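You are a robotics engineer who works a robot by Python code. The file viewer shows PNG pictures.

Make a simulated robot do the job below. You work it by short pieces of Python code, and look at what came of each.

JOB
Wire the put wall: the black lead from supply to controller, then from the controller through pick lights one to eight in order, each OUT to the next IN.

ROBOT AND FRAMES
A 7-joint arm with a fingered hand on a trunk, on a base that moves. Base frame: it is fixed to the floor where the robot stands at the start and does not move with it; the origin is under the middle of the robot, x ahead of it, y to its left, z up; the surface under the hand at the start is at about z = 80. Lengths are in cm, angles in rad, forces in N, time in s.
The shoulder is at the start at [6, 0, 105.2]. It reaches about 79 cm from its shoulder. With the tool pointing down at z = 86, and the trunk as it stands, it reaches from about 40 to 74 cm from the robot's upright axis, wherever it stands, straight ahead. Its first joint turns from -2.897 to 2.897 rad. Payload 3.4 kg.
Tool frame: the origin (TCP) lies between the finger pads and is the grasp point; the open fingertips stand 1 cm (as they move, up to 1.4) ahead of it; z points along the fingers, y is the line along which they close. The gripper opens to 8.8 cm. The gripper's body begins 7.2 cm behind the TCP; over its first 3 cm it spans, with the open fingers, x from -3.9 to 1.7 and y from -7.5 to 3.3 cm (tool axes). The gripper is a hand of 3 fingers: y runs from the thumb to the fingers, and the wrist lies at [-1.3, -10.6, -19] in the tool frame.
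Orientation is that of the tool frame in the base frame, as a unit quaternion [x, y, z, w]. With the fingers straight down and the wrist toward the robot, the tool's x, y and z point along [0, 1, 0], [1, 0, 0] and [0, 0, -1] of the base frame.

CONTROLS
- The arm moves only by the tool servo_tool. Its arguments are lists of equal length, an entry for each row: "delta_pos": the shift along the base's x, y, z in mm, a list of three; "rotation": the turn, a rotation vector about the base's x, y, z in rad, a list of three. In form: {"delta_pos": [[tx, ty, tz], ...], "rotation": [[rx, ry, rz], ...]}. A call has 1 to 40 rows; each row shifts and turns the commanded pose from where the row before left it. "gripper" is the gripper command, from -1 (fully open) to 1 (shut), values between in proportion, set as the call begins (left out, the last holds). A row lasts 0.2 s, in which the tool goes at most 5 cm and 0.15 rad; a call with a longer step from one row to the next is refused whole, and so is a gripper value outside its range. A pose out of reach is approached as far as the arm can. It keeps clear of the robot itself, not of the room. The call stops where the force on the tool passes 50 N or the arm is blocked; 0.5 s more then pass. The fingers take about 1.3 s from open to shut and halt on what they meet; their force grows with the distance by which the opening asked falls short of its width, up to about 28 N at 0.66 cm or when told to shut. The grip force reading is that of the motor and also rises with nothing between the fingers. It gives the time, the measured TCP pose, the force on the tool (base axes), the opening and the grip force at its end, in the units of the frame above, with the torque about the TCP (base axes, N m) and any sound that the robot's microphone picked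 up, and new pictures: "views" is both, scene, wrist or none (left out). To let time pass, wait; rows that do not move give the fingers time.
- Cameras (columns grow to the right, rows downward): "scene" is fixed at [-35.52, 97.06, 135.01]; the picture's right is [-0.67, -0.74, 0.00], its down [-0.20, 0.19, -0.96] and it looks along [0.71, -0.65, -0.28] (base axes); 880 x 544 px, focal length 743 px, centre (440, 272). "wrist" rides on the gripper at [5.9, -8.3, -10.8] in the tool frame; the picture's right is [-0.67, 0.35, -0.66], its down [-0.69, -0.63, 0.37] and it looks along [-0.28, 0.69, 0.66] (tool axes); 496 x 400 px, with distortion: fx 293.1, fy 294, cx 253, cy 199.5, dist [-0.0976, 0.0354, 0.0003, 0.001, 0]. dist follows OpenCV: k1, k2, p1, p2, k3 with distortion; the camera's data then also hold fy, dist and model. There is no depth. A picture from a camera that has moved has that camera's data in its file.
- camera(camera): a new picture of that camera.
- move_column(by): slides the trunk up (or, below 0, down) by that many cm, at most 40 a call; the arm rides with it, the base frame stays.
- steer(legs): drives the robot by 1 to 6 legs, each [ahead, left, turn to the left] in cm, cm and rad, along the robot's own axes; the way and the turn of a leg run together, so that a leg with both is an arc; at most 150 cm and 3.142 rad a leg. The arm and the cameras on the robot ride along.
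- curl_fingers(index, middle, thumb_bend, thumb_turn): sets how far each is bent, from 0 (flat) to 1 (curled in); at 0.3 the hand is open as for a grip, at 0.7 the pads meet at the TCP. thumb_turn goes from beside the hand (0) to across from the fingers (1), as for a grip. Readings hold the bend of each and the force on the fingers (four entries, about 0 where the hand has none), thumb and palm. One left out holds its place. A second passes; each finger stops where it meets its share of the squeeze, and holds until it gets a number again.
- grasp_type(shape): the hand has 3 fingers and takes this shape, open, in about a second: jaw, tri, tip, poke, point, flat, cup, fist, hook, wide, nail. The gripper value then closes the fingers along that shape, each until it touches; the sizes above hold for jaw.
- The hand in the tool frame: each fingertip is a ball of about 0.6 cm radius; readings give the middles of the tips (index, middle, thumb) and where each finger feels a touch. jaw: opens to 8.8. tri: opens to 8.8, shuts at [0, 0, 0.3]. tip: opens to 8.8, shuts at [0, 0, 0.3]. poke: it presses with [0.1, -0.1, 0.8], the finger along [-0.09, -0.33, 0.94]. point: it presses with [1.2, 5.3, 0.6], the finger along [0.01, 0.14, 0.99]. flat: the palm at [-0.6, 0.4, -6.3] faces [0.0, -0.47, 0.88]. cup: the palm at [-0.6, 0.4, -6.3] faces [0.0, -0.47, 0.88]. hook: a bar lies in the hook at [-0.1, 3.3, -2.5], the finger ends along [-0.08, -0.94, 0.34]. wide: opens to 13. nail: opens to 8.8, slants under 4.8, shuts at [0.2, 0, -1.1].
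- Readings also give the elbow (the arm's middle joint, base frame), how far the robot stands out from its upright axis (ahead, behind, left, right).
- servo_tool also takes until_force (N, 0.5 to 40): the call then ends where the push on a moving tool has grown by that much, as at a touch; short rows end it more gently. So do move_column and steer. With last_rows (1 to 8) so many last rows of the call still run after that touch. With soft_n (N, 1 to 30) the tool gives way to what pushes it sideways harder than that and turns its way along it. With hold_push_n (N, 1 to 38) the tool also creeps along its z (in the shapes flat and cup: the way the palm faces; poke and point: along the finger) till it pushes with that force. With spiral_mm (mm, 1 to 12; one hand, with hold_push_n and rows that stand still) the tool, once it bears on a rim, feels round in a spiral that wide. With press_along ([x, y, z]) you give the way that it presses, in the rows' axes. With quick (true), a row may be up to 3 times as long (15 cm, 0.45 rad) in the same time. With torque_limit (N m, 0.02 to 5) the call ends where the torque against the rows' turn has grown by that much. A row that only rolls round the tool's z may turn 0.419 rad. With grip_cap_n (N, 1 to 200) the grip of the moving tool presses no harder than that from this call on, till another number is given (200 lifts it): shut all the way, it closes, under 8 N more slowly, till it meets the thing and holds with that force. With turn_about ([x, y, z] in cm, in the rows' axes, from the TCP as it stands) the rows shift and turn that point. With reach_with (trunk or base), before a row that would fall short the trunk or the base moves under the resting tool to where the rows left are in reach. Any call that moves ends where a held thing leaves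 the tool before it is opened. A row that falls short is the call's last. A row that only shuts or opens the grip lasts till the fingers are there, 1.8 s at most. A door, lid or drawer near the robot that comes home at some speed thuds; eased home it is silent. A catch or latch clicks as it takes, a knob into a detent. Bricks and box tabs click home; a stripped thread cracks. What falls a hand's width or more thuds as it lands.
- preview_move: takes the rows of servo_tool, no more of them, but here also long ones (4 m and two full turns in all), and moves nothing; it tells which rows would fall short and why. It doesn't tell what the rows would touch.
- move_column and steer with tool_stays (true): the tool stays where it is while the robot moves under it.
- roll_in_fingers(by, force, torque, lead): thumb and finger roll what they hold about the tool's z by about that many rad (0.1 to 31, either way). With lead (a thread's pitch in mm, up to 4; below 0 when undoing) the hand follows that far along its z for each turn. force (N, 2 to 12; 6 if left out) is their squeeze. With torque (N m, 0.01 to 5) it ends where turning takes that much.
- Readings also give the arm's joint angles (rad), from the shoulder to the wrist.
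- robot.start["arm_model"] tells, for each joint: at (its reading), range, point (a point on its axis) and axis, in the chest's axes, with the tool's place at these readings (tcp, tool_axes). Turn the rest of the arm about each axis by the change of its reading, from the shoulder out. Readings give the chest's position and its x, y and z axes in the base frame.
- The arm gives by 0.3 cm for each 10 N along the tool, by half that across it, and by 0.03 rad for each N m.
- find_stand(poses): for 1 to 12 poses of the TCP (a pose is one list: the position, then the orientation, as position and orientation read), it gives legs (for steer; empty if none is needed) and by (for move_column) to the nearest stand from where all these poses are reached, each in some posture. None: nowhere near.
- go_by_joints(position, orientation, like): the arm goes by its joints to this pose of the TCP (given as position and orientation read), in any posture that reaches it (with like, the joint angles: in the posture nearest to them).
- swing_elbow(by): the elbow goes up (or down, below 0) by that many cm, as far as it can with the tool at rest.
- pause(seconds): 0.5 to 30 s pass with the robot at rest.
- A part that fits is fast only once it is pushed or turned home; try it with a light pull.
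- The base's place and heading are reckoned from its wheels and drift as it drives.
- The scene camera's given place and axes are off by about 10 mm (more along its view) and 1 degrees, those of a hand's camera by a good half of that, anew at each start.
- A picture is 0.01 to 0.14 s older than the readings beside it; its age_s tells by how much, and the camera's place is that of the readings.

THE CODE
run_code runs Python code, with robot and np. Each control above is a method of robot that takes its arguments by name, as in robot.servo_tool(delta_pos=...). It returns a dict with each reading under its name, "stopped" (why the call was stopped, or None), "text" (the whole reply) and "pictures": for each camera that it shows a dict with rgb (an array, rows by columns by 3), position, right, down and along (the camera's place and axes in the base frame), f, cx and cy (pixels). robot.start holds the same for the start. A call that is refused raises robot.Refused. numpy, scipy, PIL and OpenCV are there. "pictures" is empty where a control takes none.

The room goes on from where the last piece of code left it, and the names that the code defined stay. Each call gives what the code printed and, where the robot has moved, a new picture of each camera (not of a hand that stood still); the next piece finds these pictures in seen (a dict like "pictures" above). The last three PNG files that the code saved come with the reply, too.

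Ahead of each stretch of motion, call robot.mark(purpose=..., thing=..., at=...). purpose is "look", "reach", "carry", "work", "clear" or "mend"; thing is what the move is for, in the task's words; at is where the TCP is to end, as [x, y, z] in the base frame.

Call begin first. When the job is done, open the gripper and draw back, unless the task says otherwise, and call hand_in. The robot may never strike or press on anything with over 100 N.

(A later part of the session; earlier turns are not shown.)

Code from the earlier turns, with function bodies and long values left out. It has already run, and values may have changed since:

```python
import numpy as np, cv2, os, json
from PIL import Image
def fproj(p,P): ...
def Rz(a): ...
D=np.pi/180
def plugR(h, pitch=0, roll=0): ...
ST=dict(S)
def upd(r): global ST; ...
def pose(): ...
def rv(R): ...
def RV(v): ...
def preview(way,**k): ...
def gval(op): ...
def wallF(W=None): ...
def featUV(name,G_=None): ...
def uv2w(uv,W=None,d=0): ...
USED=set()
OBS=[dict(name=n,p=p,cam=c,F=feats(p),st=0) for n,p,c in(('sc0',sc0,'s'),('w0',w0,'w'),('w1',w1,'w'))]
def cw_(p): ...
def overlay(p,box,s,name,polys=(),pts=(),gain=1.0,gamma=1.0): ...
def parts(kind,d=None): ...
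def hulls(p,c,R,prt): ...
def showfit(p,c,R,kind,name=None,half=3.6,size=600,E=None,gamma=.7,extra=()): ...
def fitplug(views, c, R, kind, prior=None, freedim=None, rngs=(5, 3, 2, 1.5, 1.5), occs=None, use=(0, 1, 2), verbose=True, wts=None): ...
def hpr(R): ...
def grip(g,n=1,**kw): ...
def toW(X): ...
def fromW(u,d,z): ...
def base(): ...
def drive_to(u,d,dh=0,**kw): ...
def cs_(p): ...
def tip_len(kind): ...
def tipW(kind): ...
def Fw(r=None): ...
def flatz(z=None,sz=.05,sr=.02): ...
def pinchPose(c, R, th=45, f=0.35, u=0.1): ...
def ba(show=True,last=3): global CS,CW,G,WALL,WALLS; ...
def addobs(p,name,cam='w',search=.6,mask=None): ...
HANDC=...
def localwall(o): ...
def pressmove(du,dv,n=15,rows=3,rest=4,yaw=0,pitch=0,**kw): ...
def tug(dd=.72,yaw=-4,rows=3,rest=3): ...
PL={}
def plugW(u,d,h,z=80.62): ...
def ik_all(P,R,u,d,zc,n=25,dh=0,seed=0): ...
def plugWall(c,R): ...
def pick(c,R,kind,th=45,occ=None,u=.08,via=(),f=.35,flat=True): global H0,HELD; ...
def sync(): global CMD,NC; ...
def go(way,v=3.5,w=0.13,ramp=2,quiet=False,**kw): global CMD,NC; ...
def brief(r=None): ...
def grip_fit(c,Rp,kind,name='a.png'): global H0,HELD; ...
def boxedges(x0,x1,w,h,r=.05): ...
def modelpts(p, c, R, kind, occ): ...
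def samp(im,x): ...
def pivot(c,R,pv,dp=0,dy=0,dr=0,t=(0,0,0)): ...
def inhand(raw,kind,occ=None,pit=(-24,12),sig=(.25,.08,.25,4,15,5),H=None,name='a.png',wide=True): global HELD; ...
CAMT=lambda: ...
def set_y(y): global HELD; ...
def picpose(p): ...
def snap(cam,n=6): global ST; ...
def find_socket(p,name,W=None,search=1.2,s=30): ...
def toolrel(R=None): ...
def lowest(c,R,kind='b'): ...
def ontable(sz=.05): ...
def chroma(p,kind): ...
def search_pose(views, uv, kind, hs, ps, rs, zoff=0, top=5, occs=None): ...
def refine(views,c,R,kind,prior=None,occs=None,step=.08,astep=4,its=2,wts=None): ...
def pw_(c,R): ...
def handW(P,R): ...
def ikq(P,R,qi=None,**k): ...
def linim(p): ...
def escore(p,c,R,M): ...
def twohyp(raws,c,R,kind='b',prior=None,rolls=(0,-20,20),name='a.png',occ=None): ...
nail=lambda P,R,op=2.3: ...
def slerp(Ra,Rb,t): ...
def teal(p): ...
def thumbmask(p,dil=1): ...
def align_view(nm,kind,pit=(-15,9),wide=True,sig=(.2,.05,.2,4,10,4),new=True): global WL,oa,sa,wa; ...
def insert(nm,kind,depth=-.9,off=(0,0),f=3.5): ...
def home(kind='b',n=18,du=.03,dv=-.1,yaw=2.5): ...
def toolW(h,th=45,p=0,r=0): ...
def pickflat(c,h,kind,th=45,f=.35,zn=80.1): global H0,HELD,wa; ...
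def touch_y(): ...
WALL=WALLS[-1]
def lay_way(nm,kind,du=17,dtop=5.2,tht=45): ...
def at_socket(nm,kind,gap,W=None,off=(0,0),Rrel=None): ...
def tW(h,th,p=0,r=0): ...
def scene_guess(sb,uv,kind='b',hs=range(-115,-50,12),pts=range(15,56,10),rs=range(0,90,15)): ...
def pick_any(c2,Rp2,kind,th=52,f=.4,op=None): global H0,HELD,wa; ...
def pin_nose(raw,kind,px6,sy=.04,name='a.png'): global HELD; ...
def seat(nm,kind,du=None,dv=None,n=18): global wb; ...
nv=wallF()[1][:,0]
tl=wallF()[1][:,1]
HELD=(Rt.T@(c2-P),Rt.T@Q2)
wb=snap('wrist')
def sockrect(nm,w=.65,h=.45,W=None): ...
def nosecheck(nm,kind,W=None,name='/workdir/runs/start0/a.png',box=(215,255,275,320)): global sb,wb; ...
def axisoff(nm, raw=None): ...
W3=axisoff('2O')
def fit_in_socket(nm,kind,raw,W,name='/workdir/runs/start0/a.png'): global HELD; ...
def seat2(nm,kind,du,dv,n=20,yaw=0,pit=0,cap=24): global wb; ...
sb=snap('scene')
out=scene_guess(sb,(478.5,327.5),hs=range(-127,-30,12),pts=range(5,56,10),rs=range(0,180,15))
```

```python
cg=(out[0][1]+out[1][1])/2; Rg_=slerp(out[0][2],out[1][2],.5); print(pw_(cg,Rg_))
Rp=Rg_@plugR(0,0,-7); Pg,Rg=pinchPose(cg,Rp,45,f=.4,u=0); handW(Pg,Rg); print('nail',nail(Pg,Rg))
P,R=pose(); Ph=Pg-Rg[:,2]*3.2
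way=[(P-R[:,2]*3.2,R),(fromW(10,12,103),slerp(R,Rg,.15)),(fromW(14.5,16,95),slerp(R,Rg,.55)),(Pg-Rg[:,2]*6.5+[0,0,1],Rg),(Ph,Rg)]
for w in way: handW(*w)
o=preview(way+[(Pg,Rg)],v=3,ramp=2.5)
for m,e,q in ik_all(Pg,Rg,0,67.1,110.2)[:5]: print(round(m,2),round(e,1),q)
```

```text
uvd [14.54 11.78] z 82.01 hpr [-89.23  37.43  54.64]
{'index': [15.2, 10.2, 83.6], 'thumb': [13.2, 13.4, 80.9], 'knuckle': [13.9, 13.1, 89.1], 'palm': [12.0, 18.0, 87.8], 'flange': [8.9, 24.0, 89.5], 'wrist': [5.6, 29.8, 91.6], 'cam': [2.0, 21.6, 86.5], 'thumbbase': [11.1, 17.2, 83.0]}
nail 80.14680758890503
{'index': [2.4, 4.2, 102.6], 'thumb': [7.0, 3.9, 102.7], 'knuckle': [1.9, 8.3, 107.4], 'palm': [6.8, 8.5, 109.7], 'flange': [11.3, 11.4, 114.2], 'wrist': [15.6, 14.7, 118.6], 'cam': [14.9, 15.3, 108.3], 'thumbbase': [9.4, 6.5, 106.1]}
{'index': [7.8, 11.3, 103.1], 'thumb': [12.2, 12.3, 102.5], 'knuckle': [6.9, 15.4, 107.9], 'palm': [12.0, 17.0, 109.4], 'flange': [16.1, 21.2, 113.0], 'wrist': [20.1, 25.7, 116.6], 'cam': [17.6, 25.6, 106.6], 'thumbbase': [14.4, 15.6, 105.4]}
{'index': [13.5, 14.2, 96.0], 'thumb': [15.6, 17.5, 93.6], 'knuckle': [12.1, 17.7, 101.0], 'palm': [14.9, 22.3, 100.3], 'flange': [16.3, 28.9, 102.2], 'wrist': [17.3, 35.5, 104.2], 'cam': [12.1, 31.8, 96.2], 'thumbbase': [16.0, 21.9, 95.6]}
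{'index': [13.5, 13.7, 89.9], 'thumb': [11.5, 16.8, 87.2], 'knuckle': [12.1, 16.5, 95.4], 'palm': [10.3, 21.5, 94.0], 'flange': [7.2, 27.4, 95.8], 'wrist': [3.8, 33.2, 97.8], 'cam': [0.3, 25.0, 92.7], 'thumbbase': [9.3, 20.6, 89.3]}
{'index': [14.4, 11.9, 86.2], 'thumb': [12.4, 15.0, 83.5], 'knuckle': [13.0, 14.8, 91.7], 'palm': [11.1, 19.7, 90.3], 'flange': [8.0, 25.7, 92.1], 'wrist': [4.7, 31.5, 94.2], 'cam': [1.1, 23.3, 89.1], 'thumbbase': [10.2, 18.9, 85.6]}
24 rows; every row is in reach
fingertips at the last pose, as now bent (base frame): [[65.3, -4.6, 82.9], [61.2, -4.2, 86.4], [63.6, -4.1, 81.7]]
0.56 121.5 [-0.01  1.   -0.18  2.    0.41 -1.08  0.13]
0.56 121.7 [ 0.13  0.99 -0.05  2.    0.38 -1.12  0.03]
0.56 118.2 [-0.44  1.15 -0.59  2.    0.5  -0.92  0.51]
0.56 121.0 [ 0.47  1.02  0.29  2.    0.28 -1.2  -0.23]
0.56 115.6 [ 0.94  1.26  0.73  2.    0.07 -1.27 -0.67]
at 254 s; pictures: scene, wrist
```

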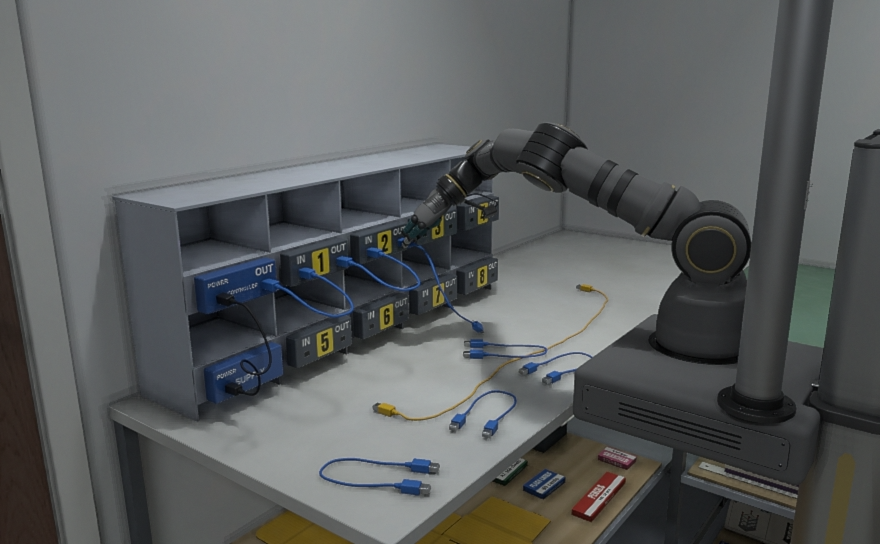

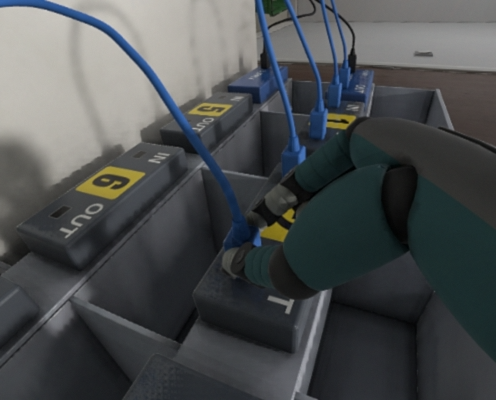

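```python
robot.mark(purpose='clear',thing='plug in 2 OUT',at=way[0][0].tolist())
grip(gval(3.3),grip_cap_n=15); sync()
Rp=Rg_@plugR(0,0,-9); Pg,Rg=pinchPose(cg,Rp,45,f=.4,u=0)
P,R=pose(); Ph=Pg-Rg[:,2]*3.2
way=[(P-R[:,2]*3.2,R),(fromW(10,12,103),slerp(R,Rg,.15)),(fromW(14.5,16,95),slerp(R,Rg,.55)),(Pg-Rg[:,2]*6.5+[0,0,1],Rg),(Ph,Rg)]
robot.mark(purpose='reach',thing='free plug of the lead in 2 OUT',at=Pg.tolist())
o=go(way,v=3,ramp=2.5)
wa=snap('wrist'); sa=snap('scene')
outs=twohyp([wa,sa],cg,Rg_,prior=ontable(.15))
```

```text
t 256.1 pos [72.3, 6.69, 100.45] F [0.88, 0.31, 0.2] open 3.51 ff [0.0, 0.0, 0.0] q [-0.3   1.1  -1.12  1.21 -1.3  -1.5   0.39] elb z 120.74   
t 260.9 pos [62.5, -3.83, 85.13] F [-0.4, 0.3, -0.1] open 3.5 ff [0.1, 0.1, 0.0] q [-0.46  0.98 -0.56  2.14  0.47 -0.93  0.41] elb z 122.22   
   err [-0.27  0.1  -0.02] [-0.6   0.04  0.12]
0 [np.float64(0.734), np.float64(0.734), np.float64(0.734)] uvd [14.9  11.59] z 81.79 hpr [-93.03  36.07  55.27] low 79.83
90 [np.float64(0.694), np.float64(0.691), np.float64(0.69)] uvd [14.81 11.62] z 81.88 hpr [-79.68  34.4  140.33] low 79.99
at 261 s; pictures: scene, wrist, a.png
```

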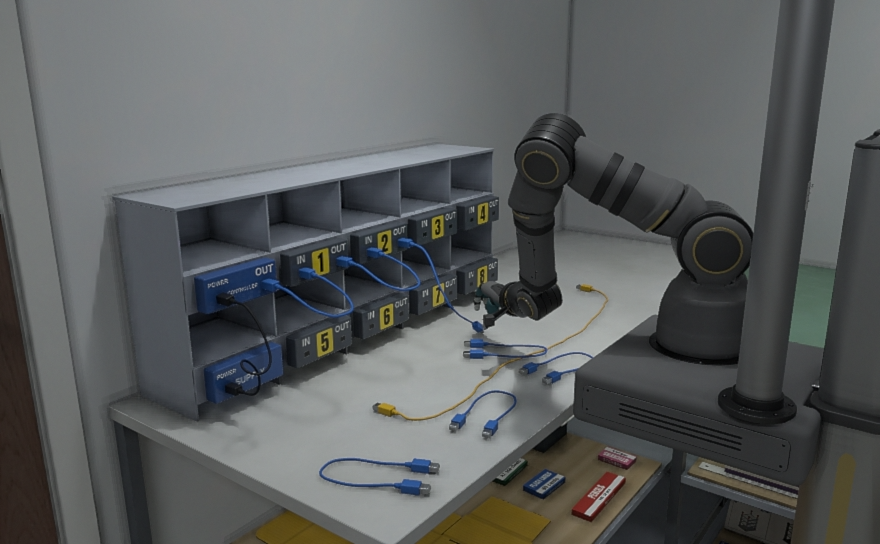

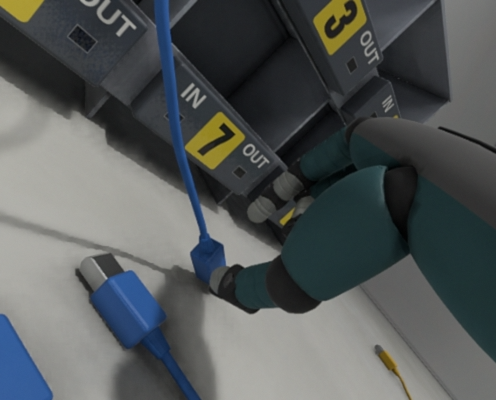

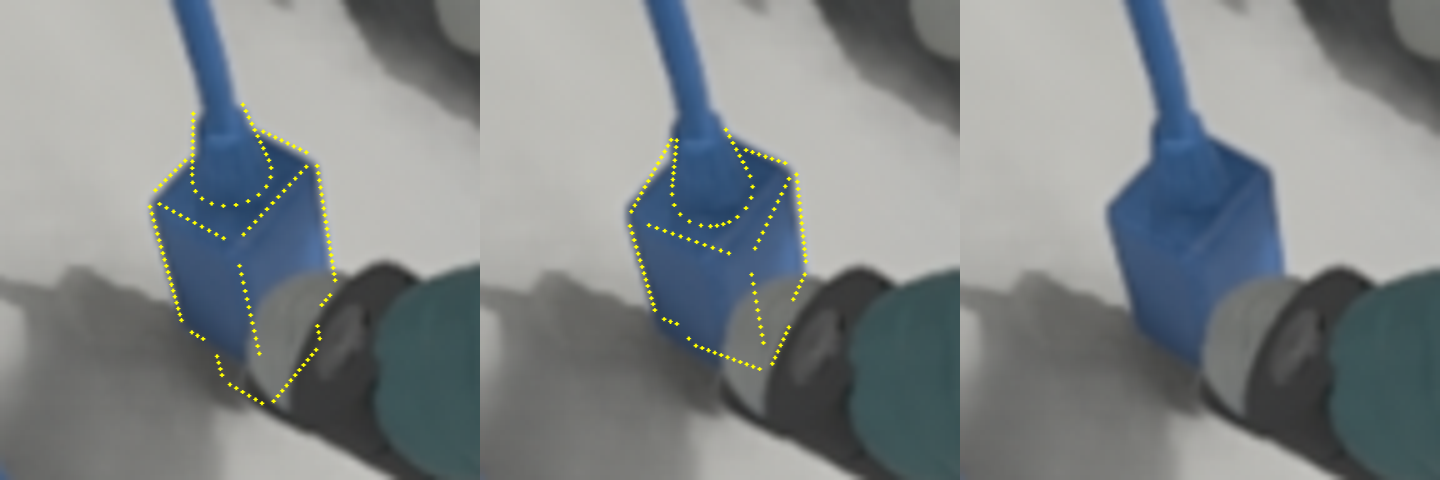

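```python
occ=np.zeros((400,496),np.uint8); cv2.fillPoly(occ,[np.array([(208,280),(211,268),(219,263),(240,260),(280,250),(300,320),(240,320),(215,300)],np.int32)],1); occ=occ>0
outs=twohyp([wa,sa],outs[0][1],outs[0][2],prior=ontable(.15),occ=occ,rolls=(0,-12,12))
```

```text
0 [np.float64(0.758), np.float64(0.757), np.float64(0.737)] uvd [14.92 11.59] z 81.78 hpr [-93.75  36.03  55.66] low 79.83
90 [np.float64(0.748), np.float64(0.747), np.float64(0.738)] uvd [14.86 11.62] z 81.84 hpr [-82.78  35.05 139.62] low 79.93
at 261 s; pictures: a.png
```

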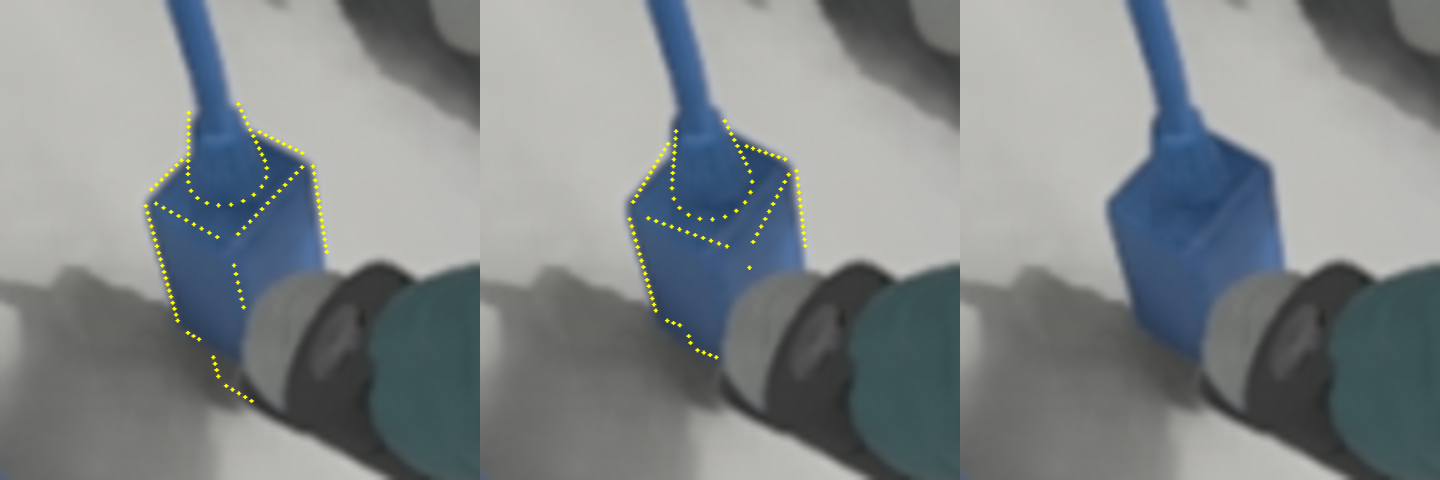

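```python
s,c2,R2=outs[0]; v=cw_(wa)['position']-c2; v/=np.linalg.norm(v); c2=c2+v*.18; R2=Rz(2*D)@R2; print(pw_(c2,R2))
Rp=R2@plugR(0,0,-9); Pg,Rg=pinchPose(c2,Rp,45,f=.35,u=0); print(nail(Pg,Rg)); handW(Pg,Rg)
ok=pick_any(c2,Rp,'b',th=45,f=.35,op=3.1); print(ok)
```

```text
uvd [14.8 11.7] z 81.85 hpr [-91.75  36.03  55.66]
79.95804894791948
{'index': [15.5, 10.2, 83.4], 'thumb': [13.5, 13.3, 80.7], 'knuckle': [13.9, 12.9, 88.9], 'palm': [11.9, 17.8, 87.6], 'flange': [8.6, 23.6, 89.4], 'wrist': [5.0, 29.3, 91.4], 'cam': [1.8, 21.0, 86.1], 'thumbbase': [11.1, 17.0, 82.8]}
t 262.8 pos [64.71, -4.52, 82.56] F [-0.6, 0.4, 0.5] open 3.34 ff [0.0, 0.0, 0.0] q [-0.43  1.11 -0.53  1.99  0.6  -0.9   0.36] elb z 119.11   
   err [0.04 0.16 0.1 ] [-0.14  0.42 -0.08]
t 264.4 pos [64.7, -4.52, 82.56] F [-0.08, 0.06, -0.03] open 1.57 ff [11.7, 0.0, 11.8] q [-0.43  1.11 -0.53  1.99  0.6  -0.9   0.36] elb z 119.11   [[0.09, 0.8, 0.29], None, [-0.01, -0.79, 0.15]]
inhand 0.75 [-0.04 -0.    0.16  0.34  3.44  2.14] alt pitch [3.07 1.74 1.78] | rel wall hpr [-88.28  38.09  50.88] tip uvd [ 16.74 -19.83  11.74] pinch in plug [-0.46  0.   -0.14]
HELD [-0.41  0.01  0.56] [0.66 3.83 2.44]
True
at 264 s; pictures: scene, wrist, a.png
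```

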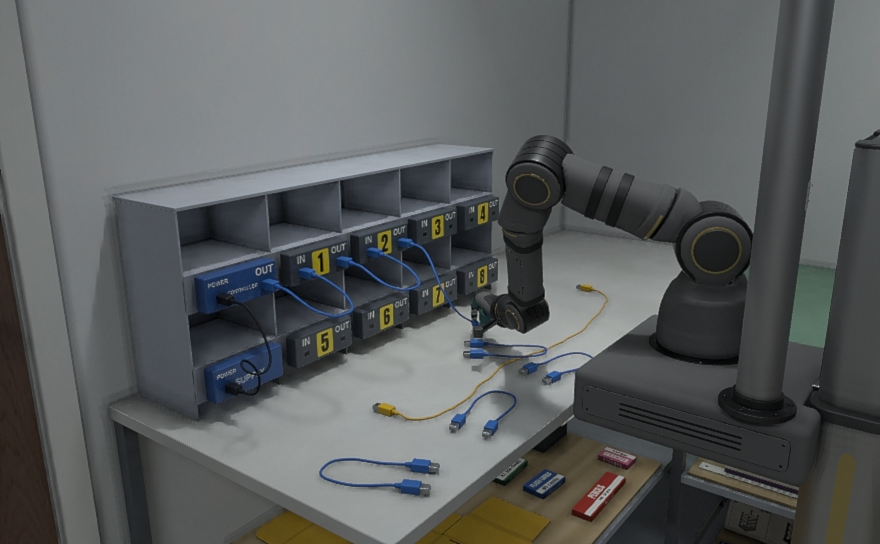

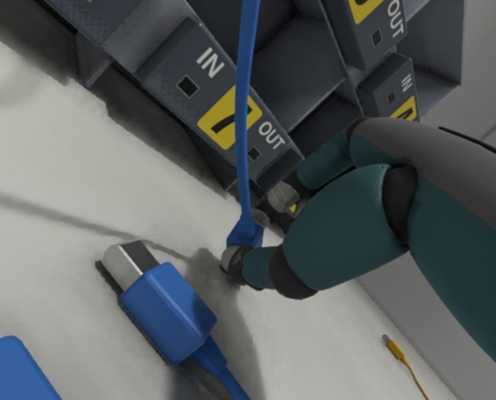

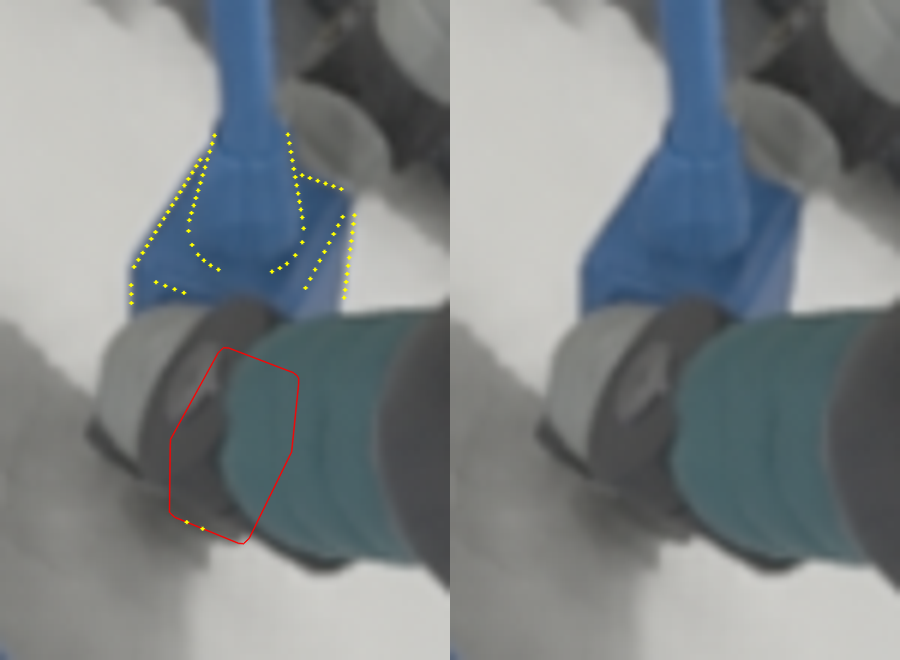

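```python
P,R=pose(); Pf,Rf=at_socket('3I','b',1.8)
way=[(P+[0,0,3.5]-nv*.7,R),(fromW(15.8,13,91),slerp(R,Rf,.35)),(fromW(15,10.5,98),slerp(R,Rf,.8)),(Pf-nv*1.5,Rf),(Pf,Rf)]
o=preview(way,v=2.6,w=.12,ramp=3)
if 'every row' in o['text']:
    robot.mark(purpose='carry',thing='blue lead, free plug to 3 IN',at=Pf.tolist())
    o=go(way,v=2.6,w=.12,ramp=3)
    if touch_y() is not None:
        set_y(touch_y()); align_view('3I','b',sig=(.2,.05,.2,3,10,4))
```

```text
23 rows; every row is in reach
fingertips at the last pose, as now bent (base frame): [[71.1, -0.4, 100.2], [68.5, -2.2, 103.8], [71.5, -2.7, 100.4]]
t 269.6 pos [71.11, -1.42, 100.35] F [-0.1, -0.2, -1.1] open 1.28 ff [12.7, 0.1, 12.7] q [-0.28  1.21 -1.31  1.42 -1.02 -1.66  0.16] elb z 118.65   [[0.2, 0.8, 0.33], None, [0.21, -0.86, 0.22]]
   err [0.02 0.06 0.02] [-0.06  0.05  0.07]
w3I 3I 5I 6I 6O 7I 6tl 6tr 6bl 6br
CW [-0.    0.71  0.36] [-0.2   0.42 -0.18] WALL [ 73.57  11.73 100.27] 10.94
  w3I 9 mean [-0.01 -1.02] chi 0.82
local shift u,v,d [ 0.03  0.02 -0.05]
inhand 0.74 [-0.3  -0.   -0.13  3.06  0.13  2.89] alt pitch [ 0.21  0.48 -1.73] | rel wall hpr [2.91 0.24 2.83] tip uvd [12.33 -0.1   2.  ] pinch in plug [-0.11 -0.01 -0.02]
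at 270 s; pictures: scene, wrist, a.png
```

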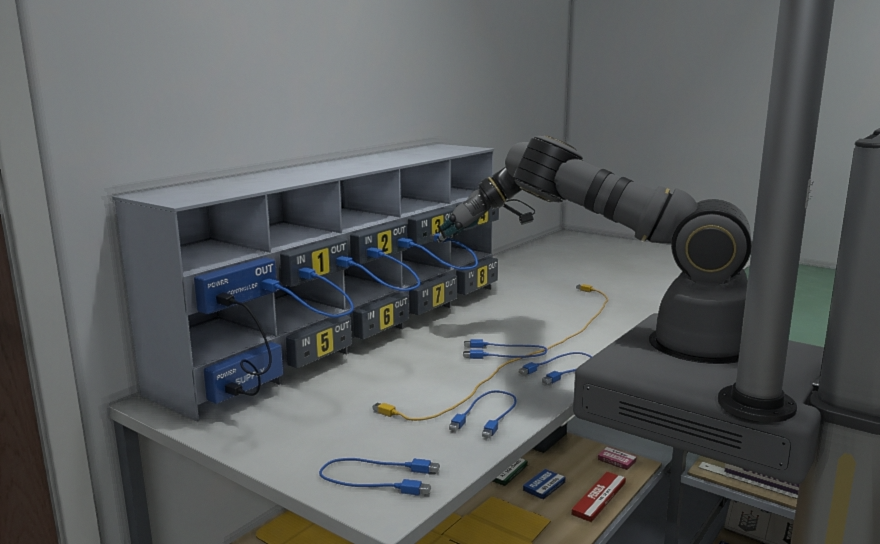

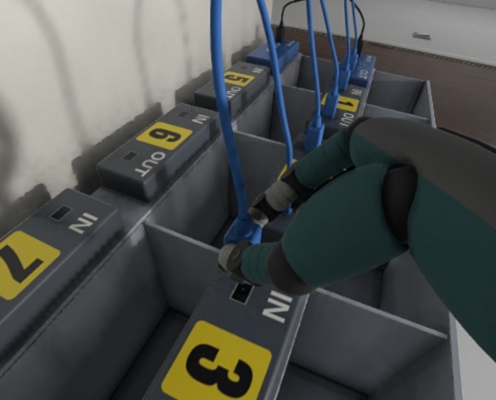

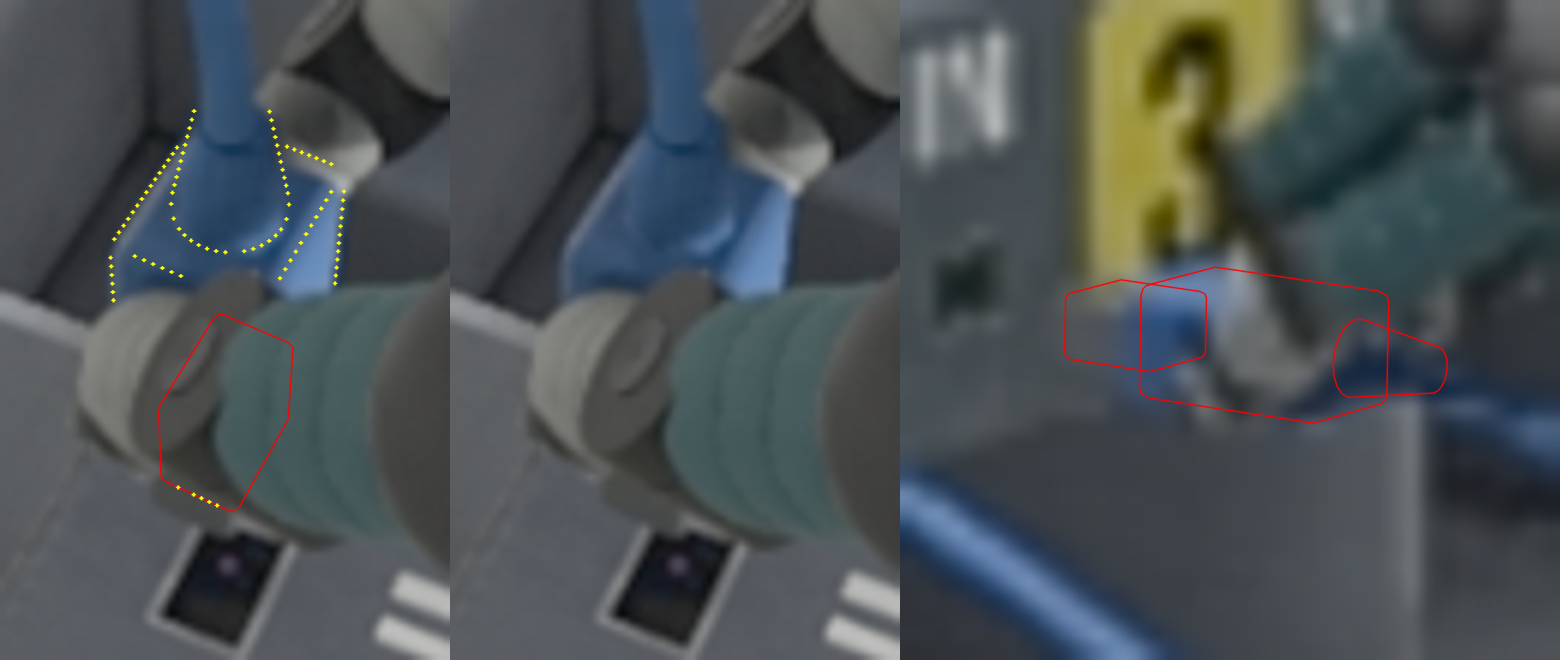

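```python
c,Q=pin_nose(wa,'b',(192,517),name='/workdir/runs/start0/a.png'); P,Rt=pose(); print(Q.T@(P+Rt@np.array([0,HELD[0][1],.3])-c), HELD[0], touch_y())
```

```text
pinned 0.70 hpr [-2.92 -1.14  3.34] tip [12.57 -0.05  1.93] res [-0.2   0.21]
[-0.18 -0.01 -0.01] [-0.13 -0.01  0.42] -0.02999999999999997
at 270 s; pictures: a.png
```

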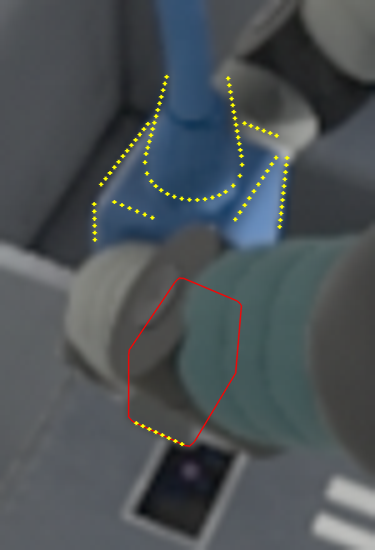

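```python
o=insert('3I','b',off=(.02,0)); nosecheck('3I','b')
```

```text
t 271.5 pos [73.53, -1.23, 100.32] F [1.9, 0.4, -0.4] open 1.3 ff [13.1, 0.0, 13.4] q [-0.21  1.24 -1.3   1.23 -1.05 -1.62  0.21] elb z 117.74 STOP stopped in row 7: the force on the tool changed by as much as was aske  [[0.24, 0.72, 0.31], None, [0.1, -0.79, 0.19]]
   err [-0.55 -0.28 -0.16] [ 0.03 -0.17  0.2 ]
tip [12.71 -0.13 -0.35] F [-0.03 -0.4  -1.94]
tip [12.61 -0.04 -0.19] hpr [ 0.05 -0.36 -0.01]
at 272 s; pictures: scene, wrist, a.png
```

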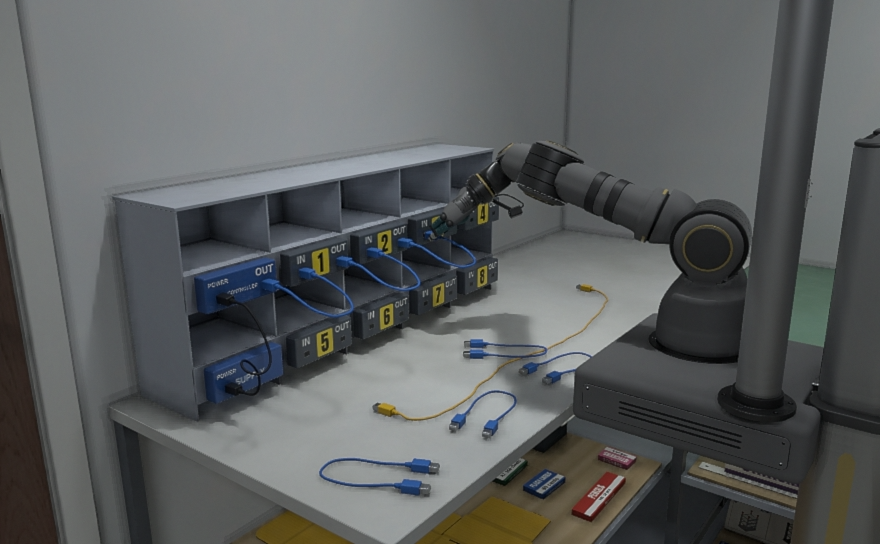

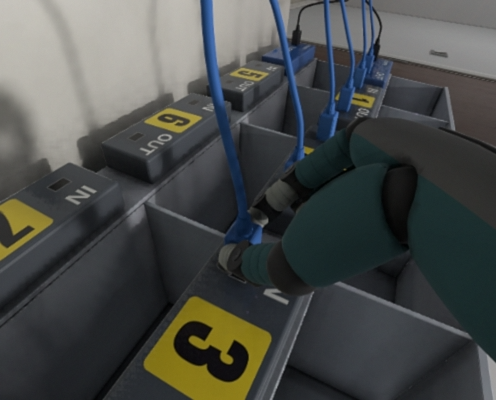

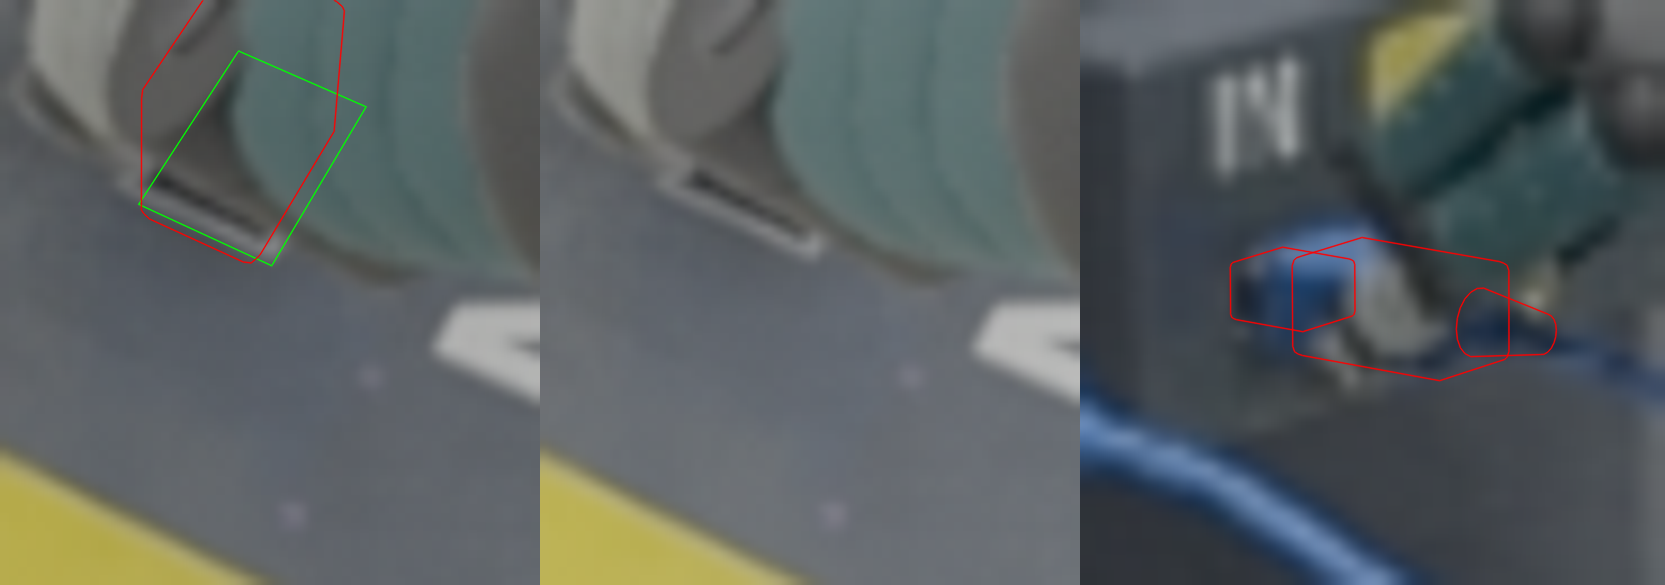

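```python
W3=axisoff('3I'); c,Q=fit_in_socket('3I','b',wb,W3); h,p_,r_=hpr(wallF()[1].T@Q)
def seat2(nm,kind,du,dv,n=20,yaw=0,pit=0,cap=24,rest=8):
    global wb
    Rw=wallF()[1]
    o=pressmove(du,dv,n,rows=4,rest=rest,yaw=yaw,pitch=pit,grip_cap_n=cap); F=Fw(); Fe=-np.array(o['contact_force'])@Rw[:,0]; print('tip',tipW(kind),'F',F,'end',Fe)
    if 'heard' in o:
        r=-(Rw[:,2]*yaw+Rw[:,1]*pit)*D/3*.8; dd=(.052*Fe+.25)*10
        o=upd(robot.servo_tool(delta_pos=[(-Rw[:,0]*dd/3).tolist()]*3+[[0,0,0]]*3,rotation=[r.tolist()]*3+[[0,0,0]]*3)); brief(o); print('pull',Fw()); USED.add(nm); return True
    nosecheck(nm,kind); return False
du=float(np.clip(-(h-1)*D*2.3,-.15,.15)); dv=float(np.clip(-p_*D*2.3-.04,-.15,.15)); print(du,dv)
ok=seat2('3I','b',du,dv,20,yaw=1)
```

```text
tmp 5I 5O 6I 6O 7I 3tl 3bl 5tl 5tr 5bl 5br 6tl 6tr 6bl 6br
local shift u,v,d [0.07 0.   0.14]
pinch mid u,v,d [ 0.09 -0.16  2.45] mid [ 0.17 -0.04  0.25]
0.710 hpr [ 0.96 -0.82 -1.72] depth 0.3
0.675 hpr [ 3.3  -0.22  3.1 ] depth 0.4
0.618 hpr [ 1.45 -0.45  1.71] depth 0.16
0.0017827446160501473 -0.006926979801695779
t 274.3 pos [74.36, -1.07, 100.51] F [-14.95, -1.97, -0.29] open 1.15 ff [24.2, 0.0, 23.8] q [-0.15  1.26 -1.28  1.11 -1.06 -1.61  0.26] elb z 117.21  HEARD snap [[0.14, 0.85, 0.29], None, [0.39, -0.67, 0.23]]
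tip [12.6   0.1  -1.16] F [-0.9  -0.29 15.05] end 17.440999902235912
t 275.6 pos [74.11, -0.96, 100.34] F [2.75, -0.51, 1.61] open 1.06 ff [21.5, 0.1, 22.5] q [-0.18  1.25 -1.29  1.18 -1.06 -1.61  0.23] elb z 117.4   [[0.09, 0.9, 0.27], None, [0.18, -0.68, 0.19]]
pull [ 1.02  1.61 -2.6 ]
at 276 s; pictures: scene, wrist, a.png
```

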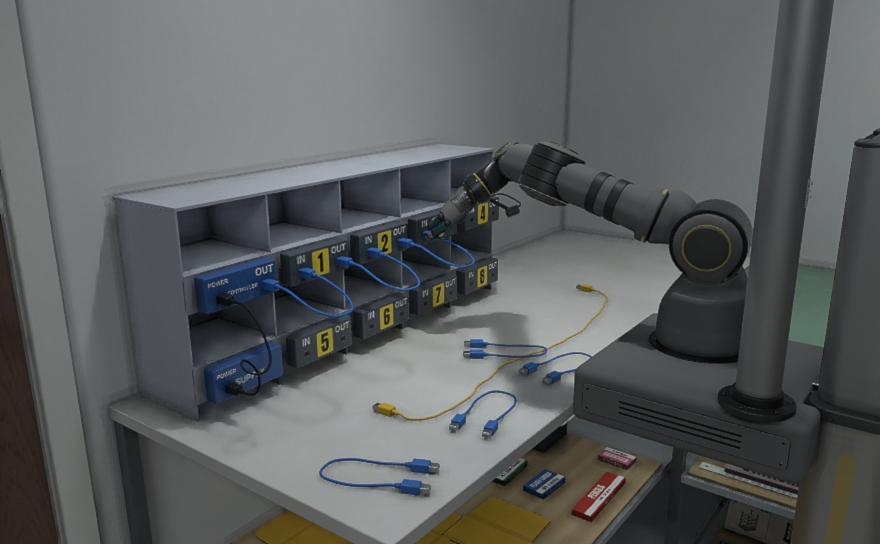

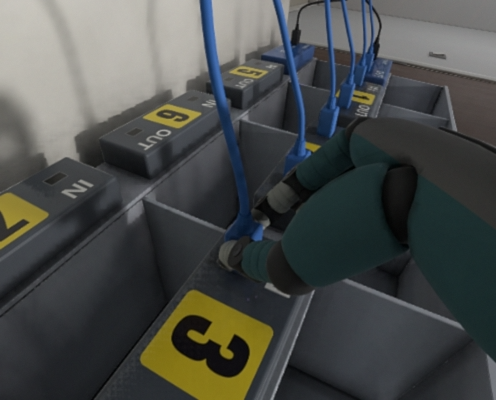

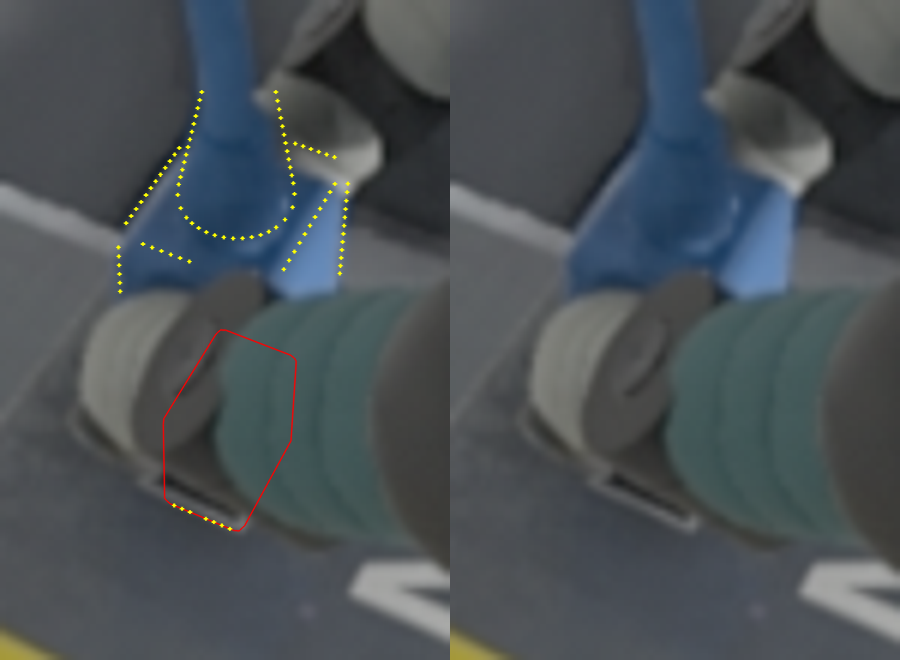

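```python
sb=snap('scene'); ps=cs_(sb)
for k in ['F1','F2']:
    c,R=plugW(*PL[k],80.66); s,c,R=refine([ps],c,R,'b',flatz(z=80.66)); print(k,round(s,2),pw_(c,R))
    if k=='F1': cF,RF=c,R
Pg,Rg=pinchPose(cF,wallF()[1]@plugR(38.5),45)
P,R=pose()
way=[(P-R[:,2]*3.2,R),(fromW(14,12,107),slerp(R,Rg,.15)),(fromW(11,21,102),slerp(R,Rg,.6)),(fromW(7.5,21.5,91),Rg),(Pg+[0,0,3.3]-Rg[:,2]*.8,Rg)]
for w in way: handW(*w)
o=preview(way,v=3.3,ramp=3)
print(toW(np.r_[base()[:2],0]),base()[2]-WALL[3],ST['stands out'])
```

```text
F1 0.96 uvd [ 4.81 18.14] z 80.66 hpr [35.72  0.13 -0.27]
F2 0.95 uvd [ 9.43 15.2 ] z 80.66 hpr [38.44 -0.25 -0.4 ]
{'index': [10.2, 4.1, 102.1], 'thumb': [14.8, 3.9, 102.5], 'knuckle': [9.3, 8.9, 106.2], 'palm': [14.1, 9.4, 108.8], 'flange': [18.3, 13.0, 113.1], 'wrist': [22.3, 16.9, 117.2], 'cam': [22.3, 16.1, 106.9], 'thumbbase': [16.9, 7.0, 105.6]}
{'index': [11.7, 12.1, 106.6], 'thumb': [16.3, 11.5, 107.0], 'knuckle': [11.3, 16.8, 110.8], 'palm': [16.2, 16.9, 113.3], 'flange': [20.7, 20.0, 117.6], 'wrist': [25.1, 23.5, 121.8], 'cam': [24.9, 22.8, 111.5], 'thumbbase': [18.7, 14.3, 110.1]}
{'index': [8.8, 21.7, 101.7], 'thumb': [13.0, 19.9, 101.9], 'knuckle': [9.9, 26.2, 106.1], 'palm': [14.6, 24.9, 108.4], 'flange': [20.0, 26.4, 112.6], 'wrist': [25.3, 28.4, 116.7], 'cam': [24.6, 28.2, 106.4], 'thumbbase': [16.3, 21.8, 105.0]}
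{'index': [5.6, 22.8, 90.8], 'thumb': [9.2, 19.9, 90.8], 'knuckle': [7.8, 26.7, 95.2], 'palm': [12.1, 24.1, 97.4], 'flange': [17.8, 24.2, 101.4], 'wrist': [23.6, 24.7, 105.4], 'cam': [22.6, 25.0, 95.1], 'thumbbase': [12.9, 20.8, 93.8]}
{'index': [3.6, 20.3, 84.6], 'thumb': [7.2, 17.4, 84.6], 'knuckle': [5.8, 24.2, 89.1], 'palm': [10.2, 21.7, 91.2], 'flange': [15.9, 21.7, 95.3], 'wrist': [21.6, 22.2, 99.2], 'cam': [20.6, 22.6, 89.0], 'thumbbase': [10.9, 18.4, 87.7]}
16 rows; every row is in reach
fingertips at the last pose, as now bent (base frame): [[55.1, 3.5, 84.8], [54.0, 0.3, 89.0], [56.5, 2.0, 84.7]]
[ 0.78 67.31  0.  ] 0.003983250974597674 [66.4, 27.8, 26.7, 27.7]
at 276 s; pictures: scene, wrist
```

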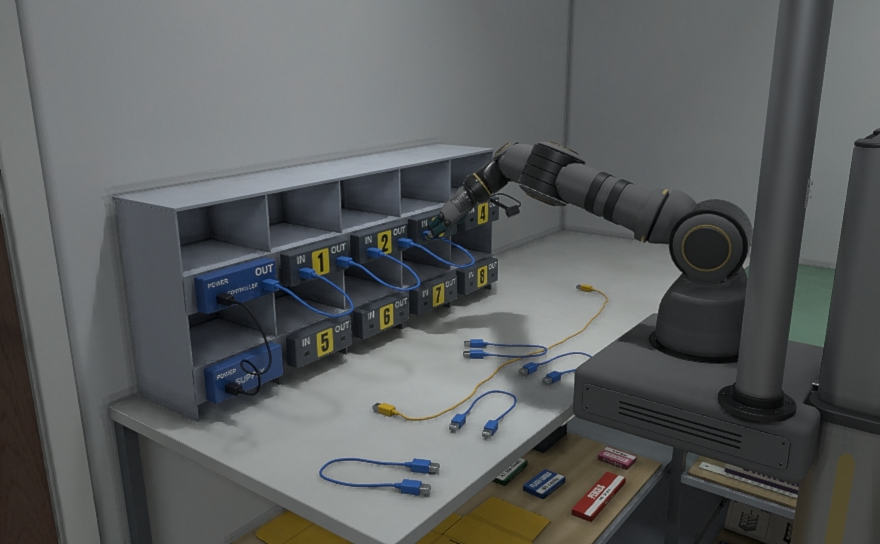

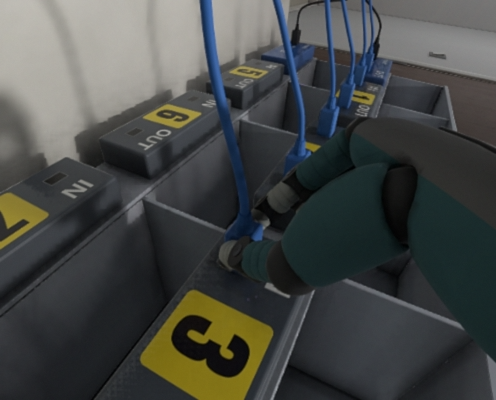

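```python
robot.mark(purpose='clear',thing='plug in 3 IN',at=way[0][0].tolist())
grip(gval(3.3),grip_cap_n=15); sync()
P,R=pose(); way[0]=(P-R[:,2]*3.2,R)
robot.mark(purpose='reach',thing='blue lead for 3 OUT to 4 IN, first plug',at=Pg.tolist())
o=go(way,v=3.3,ramp=2.5)
o=drive_to(22.5,67.4,tool_stays=True); sync()
wa=snap('wrist'); oa=addobs(wa,'wF1',search=1.3,mask=HANDC); ba(last=1)
c,R=plugW(5.0,18.05,38,80.66)
s,c,R=max((refine([cw_(wa)],c+a*nv+b*tl,R,'b',flatz(z=80.66),its=1) for a in(-.5,0,.5) for b in(-.5,0,.5)),key=lambda x:x[0])
c,R,_,E=fitplug([cw_(wa)],c,R,'b',flatz(z=80.66)); print(pw_(c,R))
showfit(cw_(wa),c,R,'b','/workdir/runs/start0/a.png',E=E[0]); print(toW(np.r_[base()[:2],0]))
```

```text
t 277.0 pos [73.95, -0.99, 100.47] F [0.86, -0.17, 0.55] open 3.22 ff [0.0, 0.0, 0.0] q [-0.19  1.25 -1.29  1.18 -1.06 -1.61  0.23] elb z 117.4   
t 280.6 pos [55.98, 2.78, 84.73] F [0.4, -0.2, 0.5] open 3.26 ff [0.0, 0.0, 0.1] q [-0.05  1.13 -0.71  1.57 -1.71 -1.69 -0.61] elb z 119.07   
   err [ 0.05  0.08 -0.13] [ 0.12 -0.12 -0.15]
leg [ -0.12 -21.71] -0.003983250974597674
t 285.6 pos [55.95, 3.02, 84.7] F [0.9, -0.2, 0.0] open 3.26 ff [0.1, 0.0, 0.0] q [-0.52  0.95 -0.56  1.83 -1.45 -1.33 -0.48] elb z 122.97   
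[12.1, -23.49, 0.187] [22.91 67.04  0.  ] [50.8, 27.8, 26.4, 27.4]
wF1 5I 5O 5tl 5tr 5bl 5br
CW [0.   0.71 0.36] [-0.2   0.42 -0.19] WALL [ 73.61  12.49 100.26] 11.29
  wF1 6 mean [0.25 0.07] chi 0.74
plug [56.61  3.55 80.78] h,p,r [44.12  1.46  0.21] n [113] med [np.float64(0.21)] sd [0.01 0.05 0.03] [0.65 0.26 0.35] 
uvd [ 5.43 18.42] z 80.78 hpr [32.82  1.46  0.21]
[23.23 67.36  0.  ]
at 286 s; pictures: scene, wrist, a.png
```

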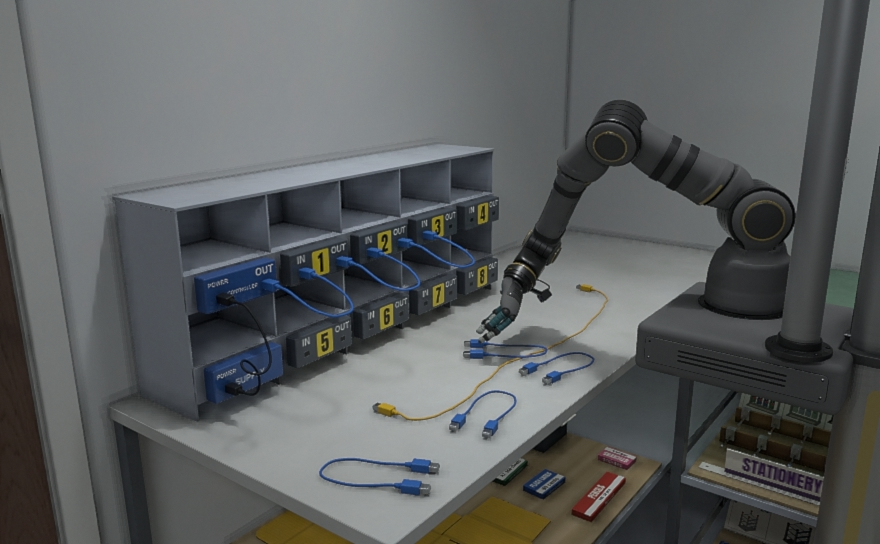

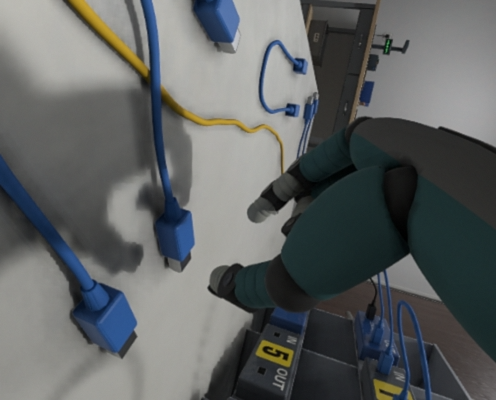

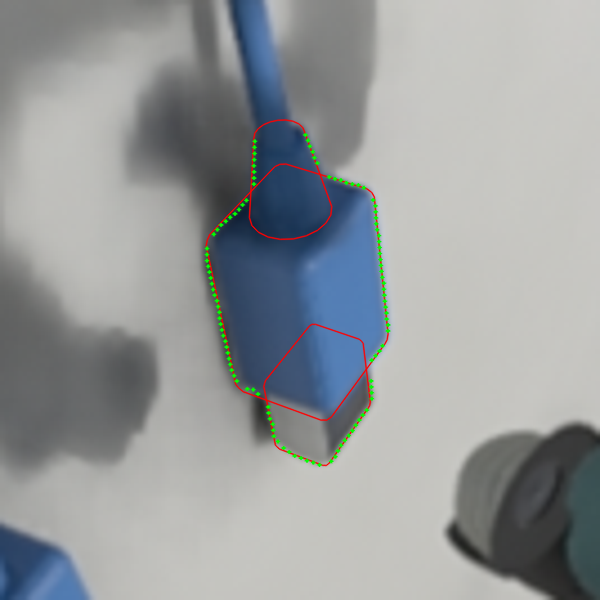

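```python
nv=wallF()[1][:,0]; tl=wallF()[1][:,1]
c[2]=80.68
o=pickflat(c,35,'b',f=.3)
P,R=pose(); Rt=toolW(0,45)
lw=lay_way('3O','b'); lw[-1]=at_socket('3O','b',1.9)
way=[(P+[0,0,4]-nv*.3,R),(fromW(9,21,93),slerp(R,Rt,.25)),(fromW(13,21,105),slerp(R,Rt,.7)),(fromW(17,19,116),Rt),(fromW(27,12,118.5),Rt)]+lw
o=preview(way,v=3,ramp=4.5)
```

```text
t 287.4 pos [56.16, 3.19, 81.16] F [-1.0, -0.1, -0.2] open 3.26 ff [0.1, 0.0, 0.1] q [-0.48  1.04 -0.5   1.78 -1.36 -1.29 -0.52] elb z 120.72   
   err [-0.08  0.02  0.13] [-0.08 -0.24  0.3 ]
t 289.2 pos [56.2, 3.27, 81.28] F [0.06, 0.12, 0.54] open 1.06 ff [15.2, 0.0, 14.4] q [-0.48  1.04 -0.5   1.79 -1.36 -1.29 -0.52] elb z 120.72   [[0.25, 0.55, 0.36], None, [0.02, -0.97, 0.13]]
inhand 0.56 [ 0.31 -0.04 -0.01  2.41 -0.87 -2.75] alt pitch [-0.78 -0.74 -0.79] | rel wall hpr [37.41 -0.87 -2.75] tip uvd [  3.72 -19.55  16.25] pinch in plug [-0.55  0.06  0.2 ]
HELD [-0.26 -0.07  0.83] [ 2.24 -0.69 -2.49]
35 rows; every row is in reach
fingertips at the last pose, as now bent (base frame): [[72.6, -8.8, 100.4], [70.2, -10.5, 104.5], [73.2, -11.0, 100.7]]
at 289 s; pictures: scene, wrist, a.png
```

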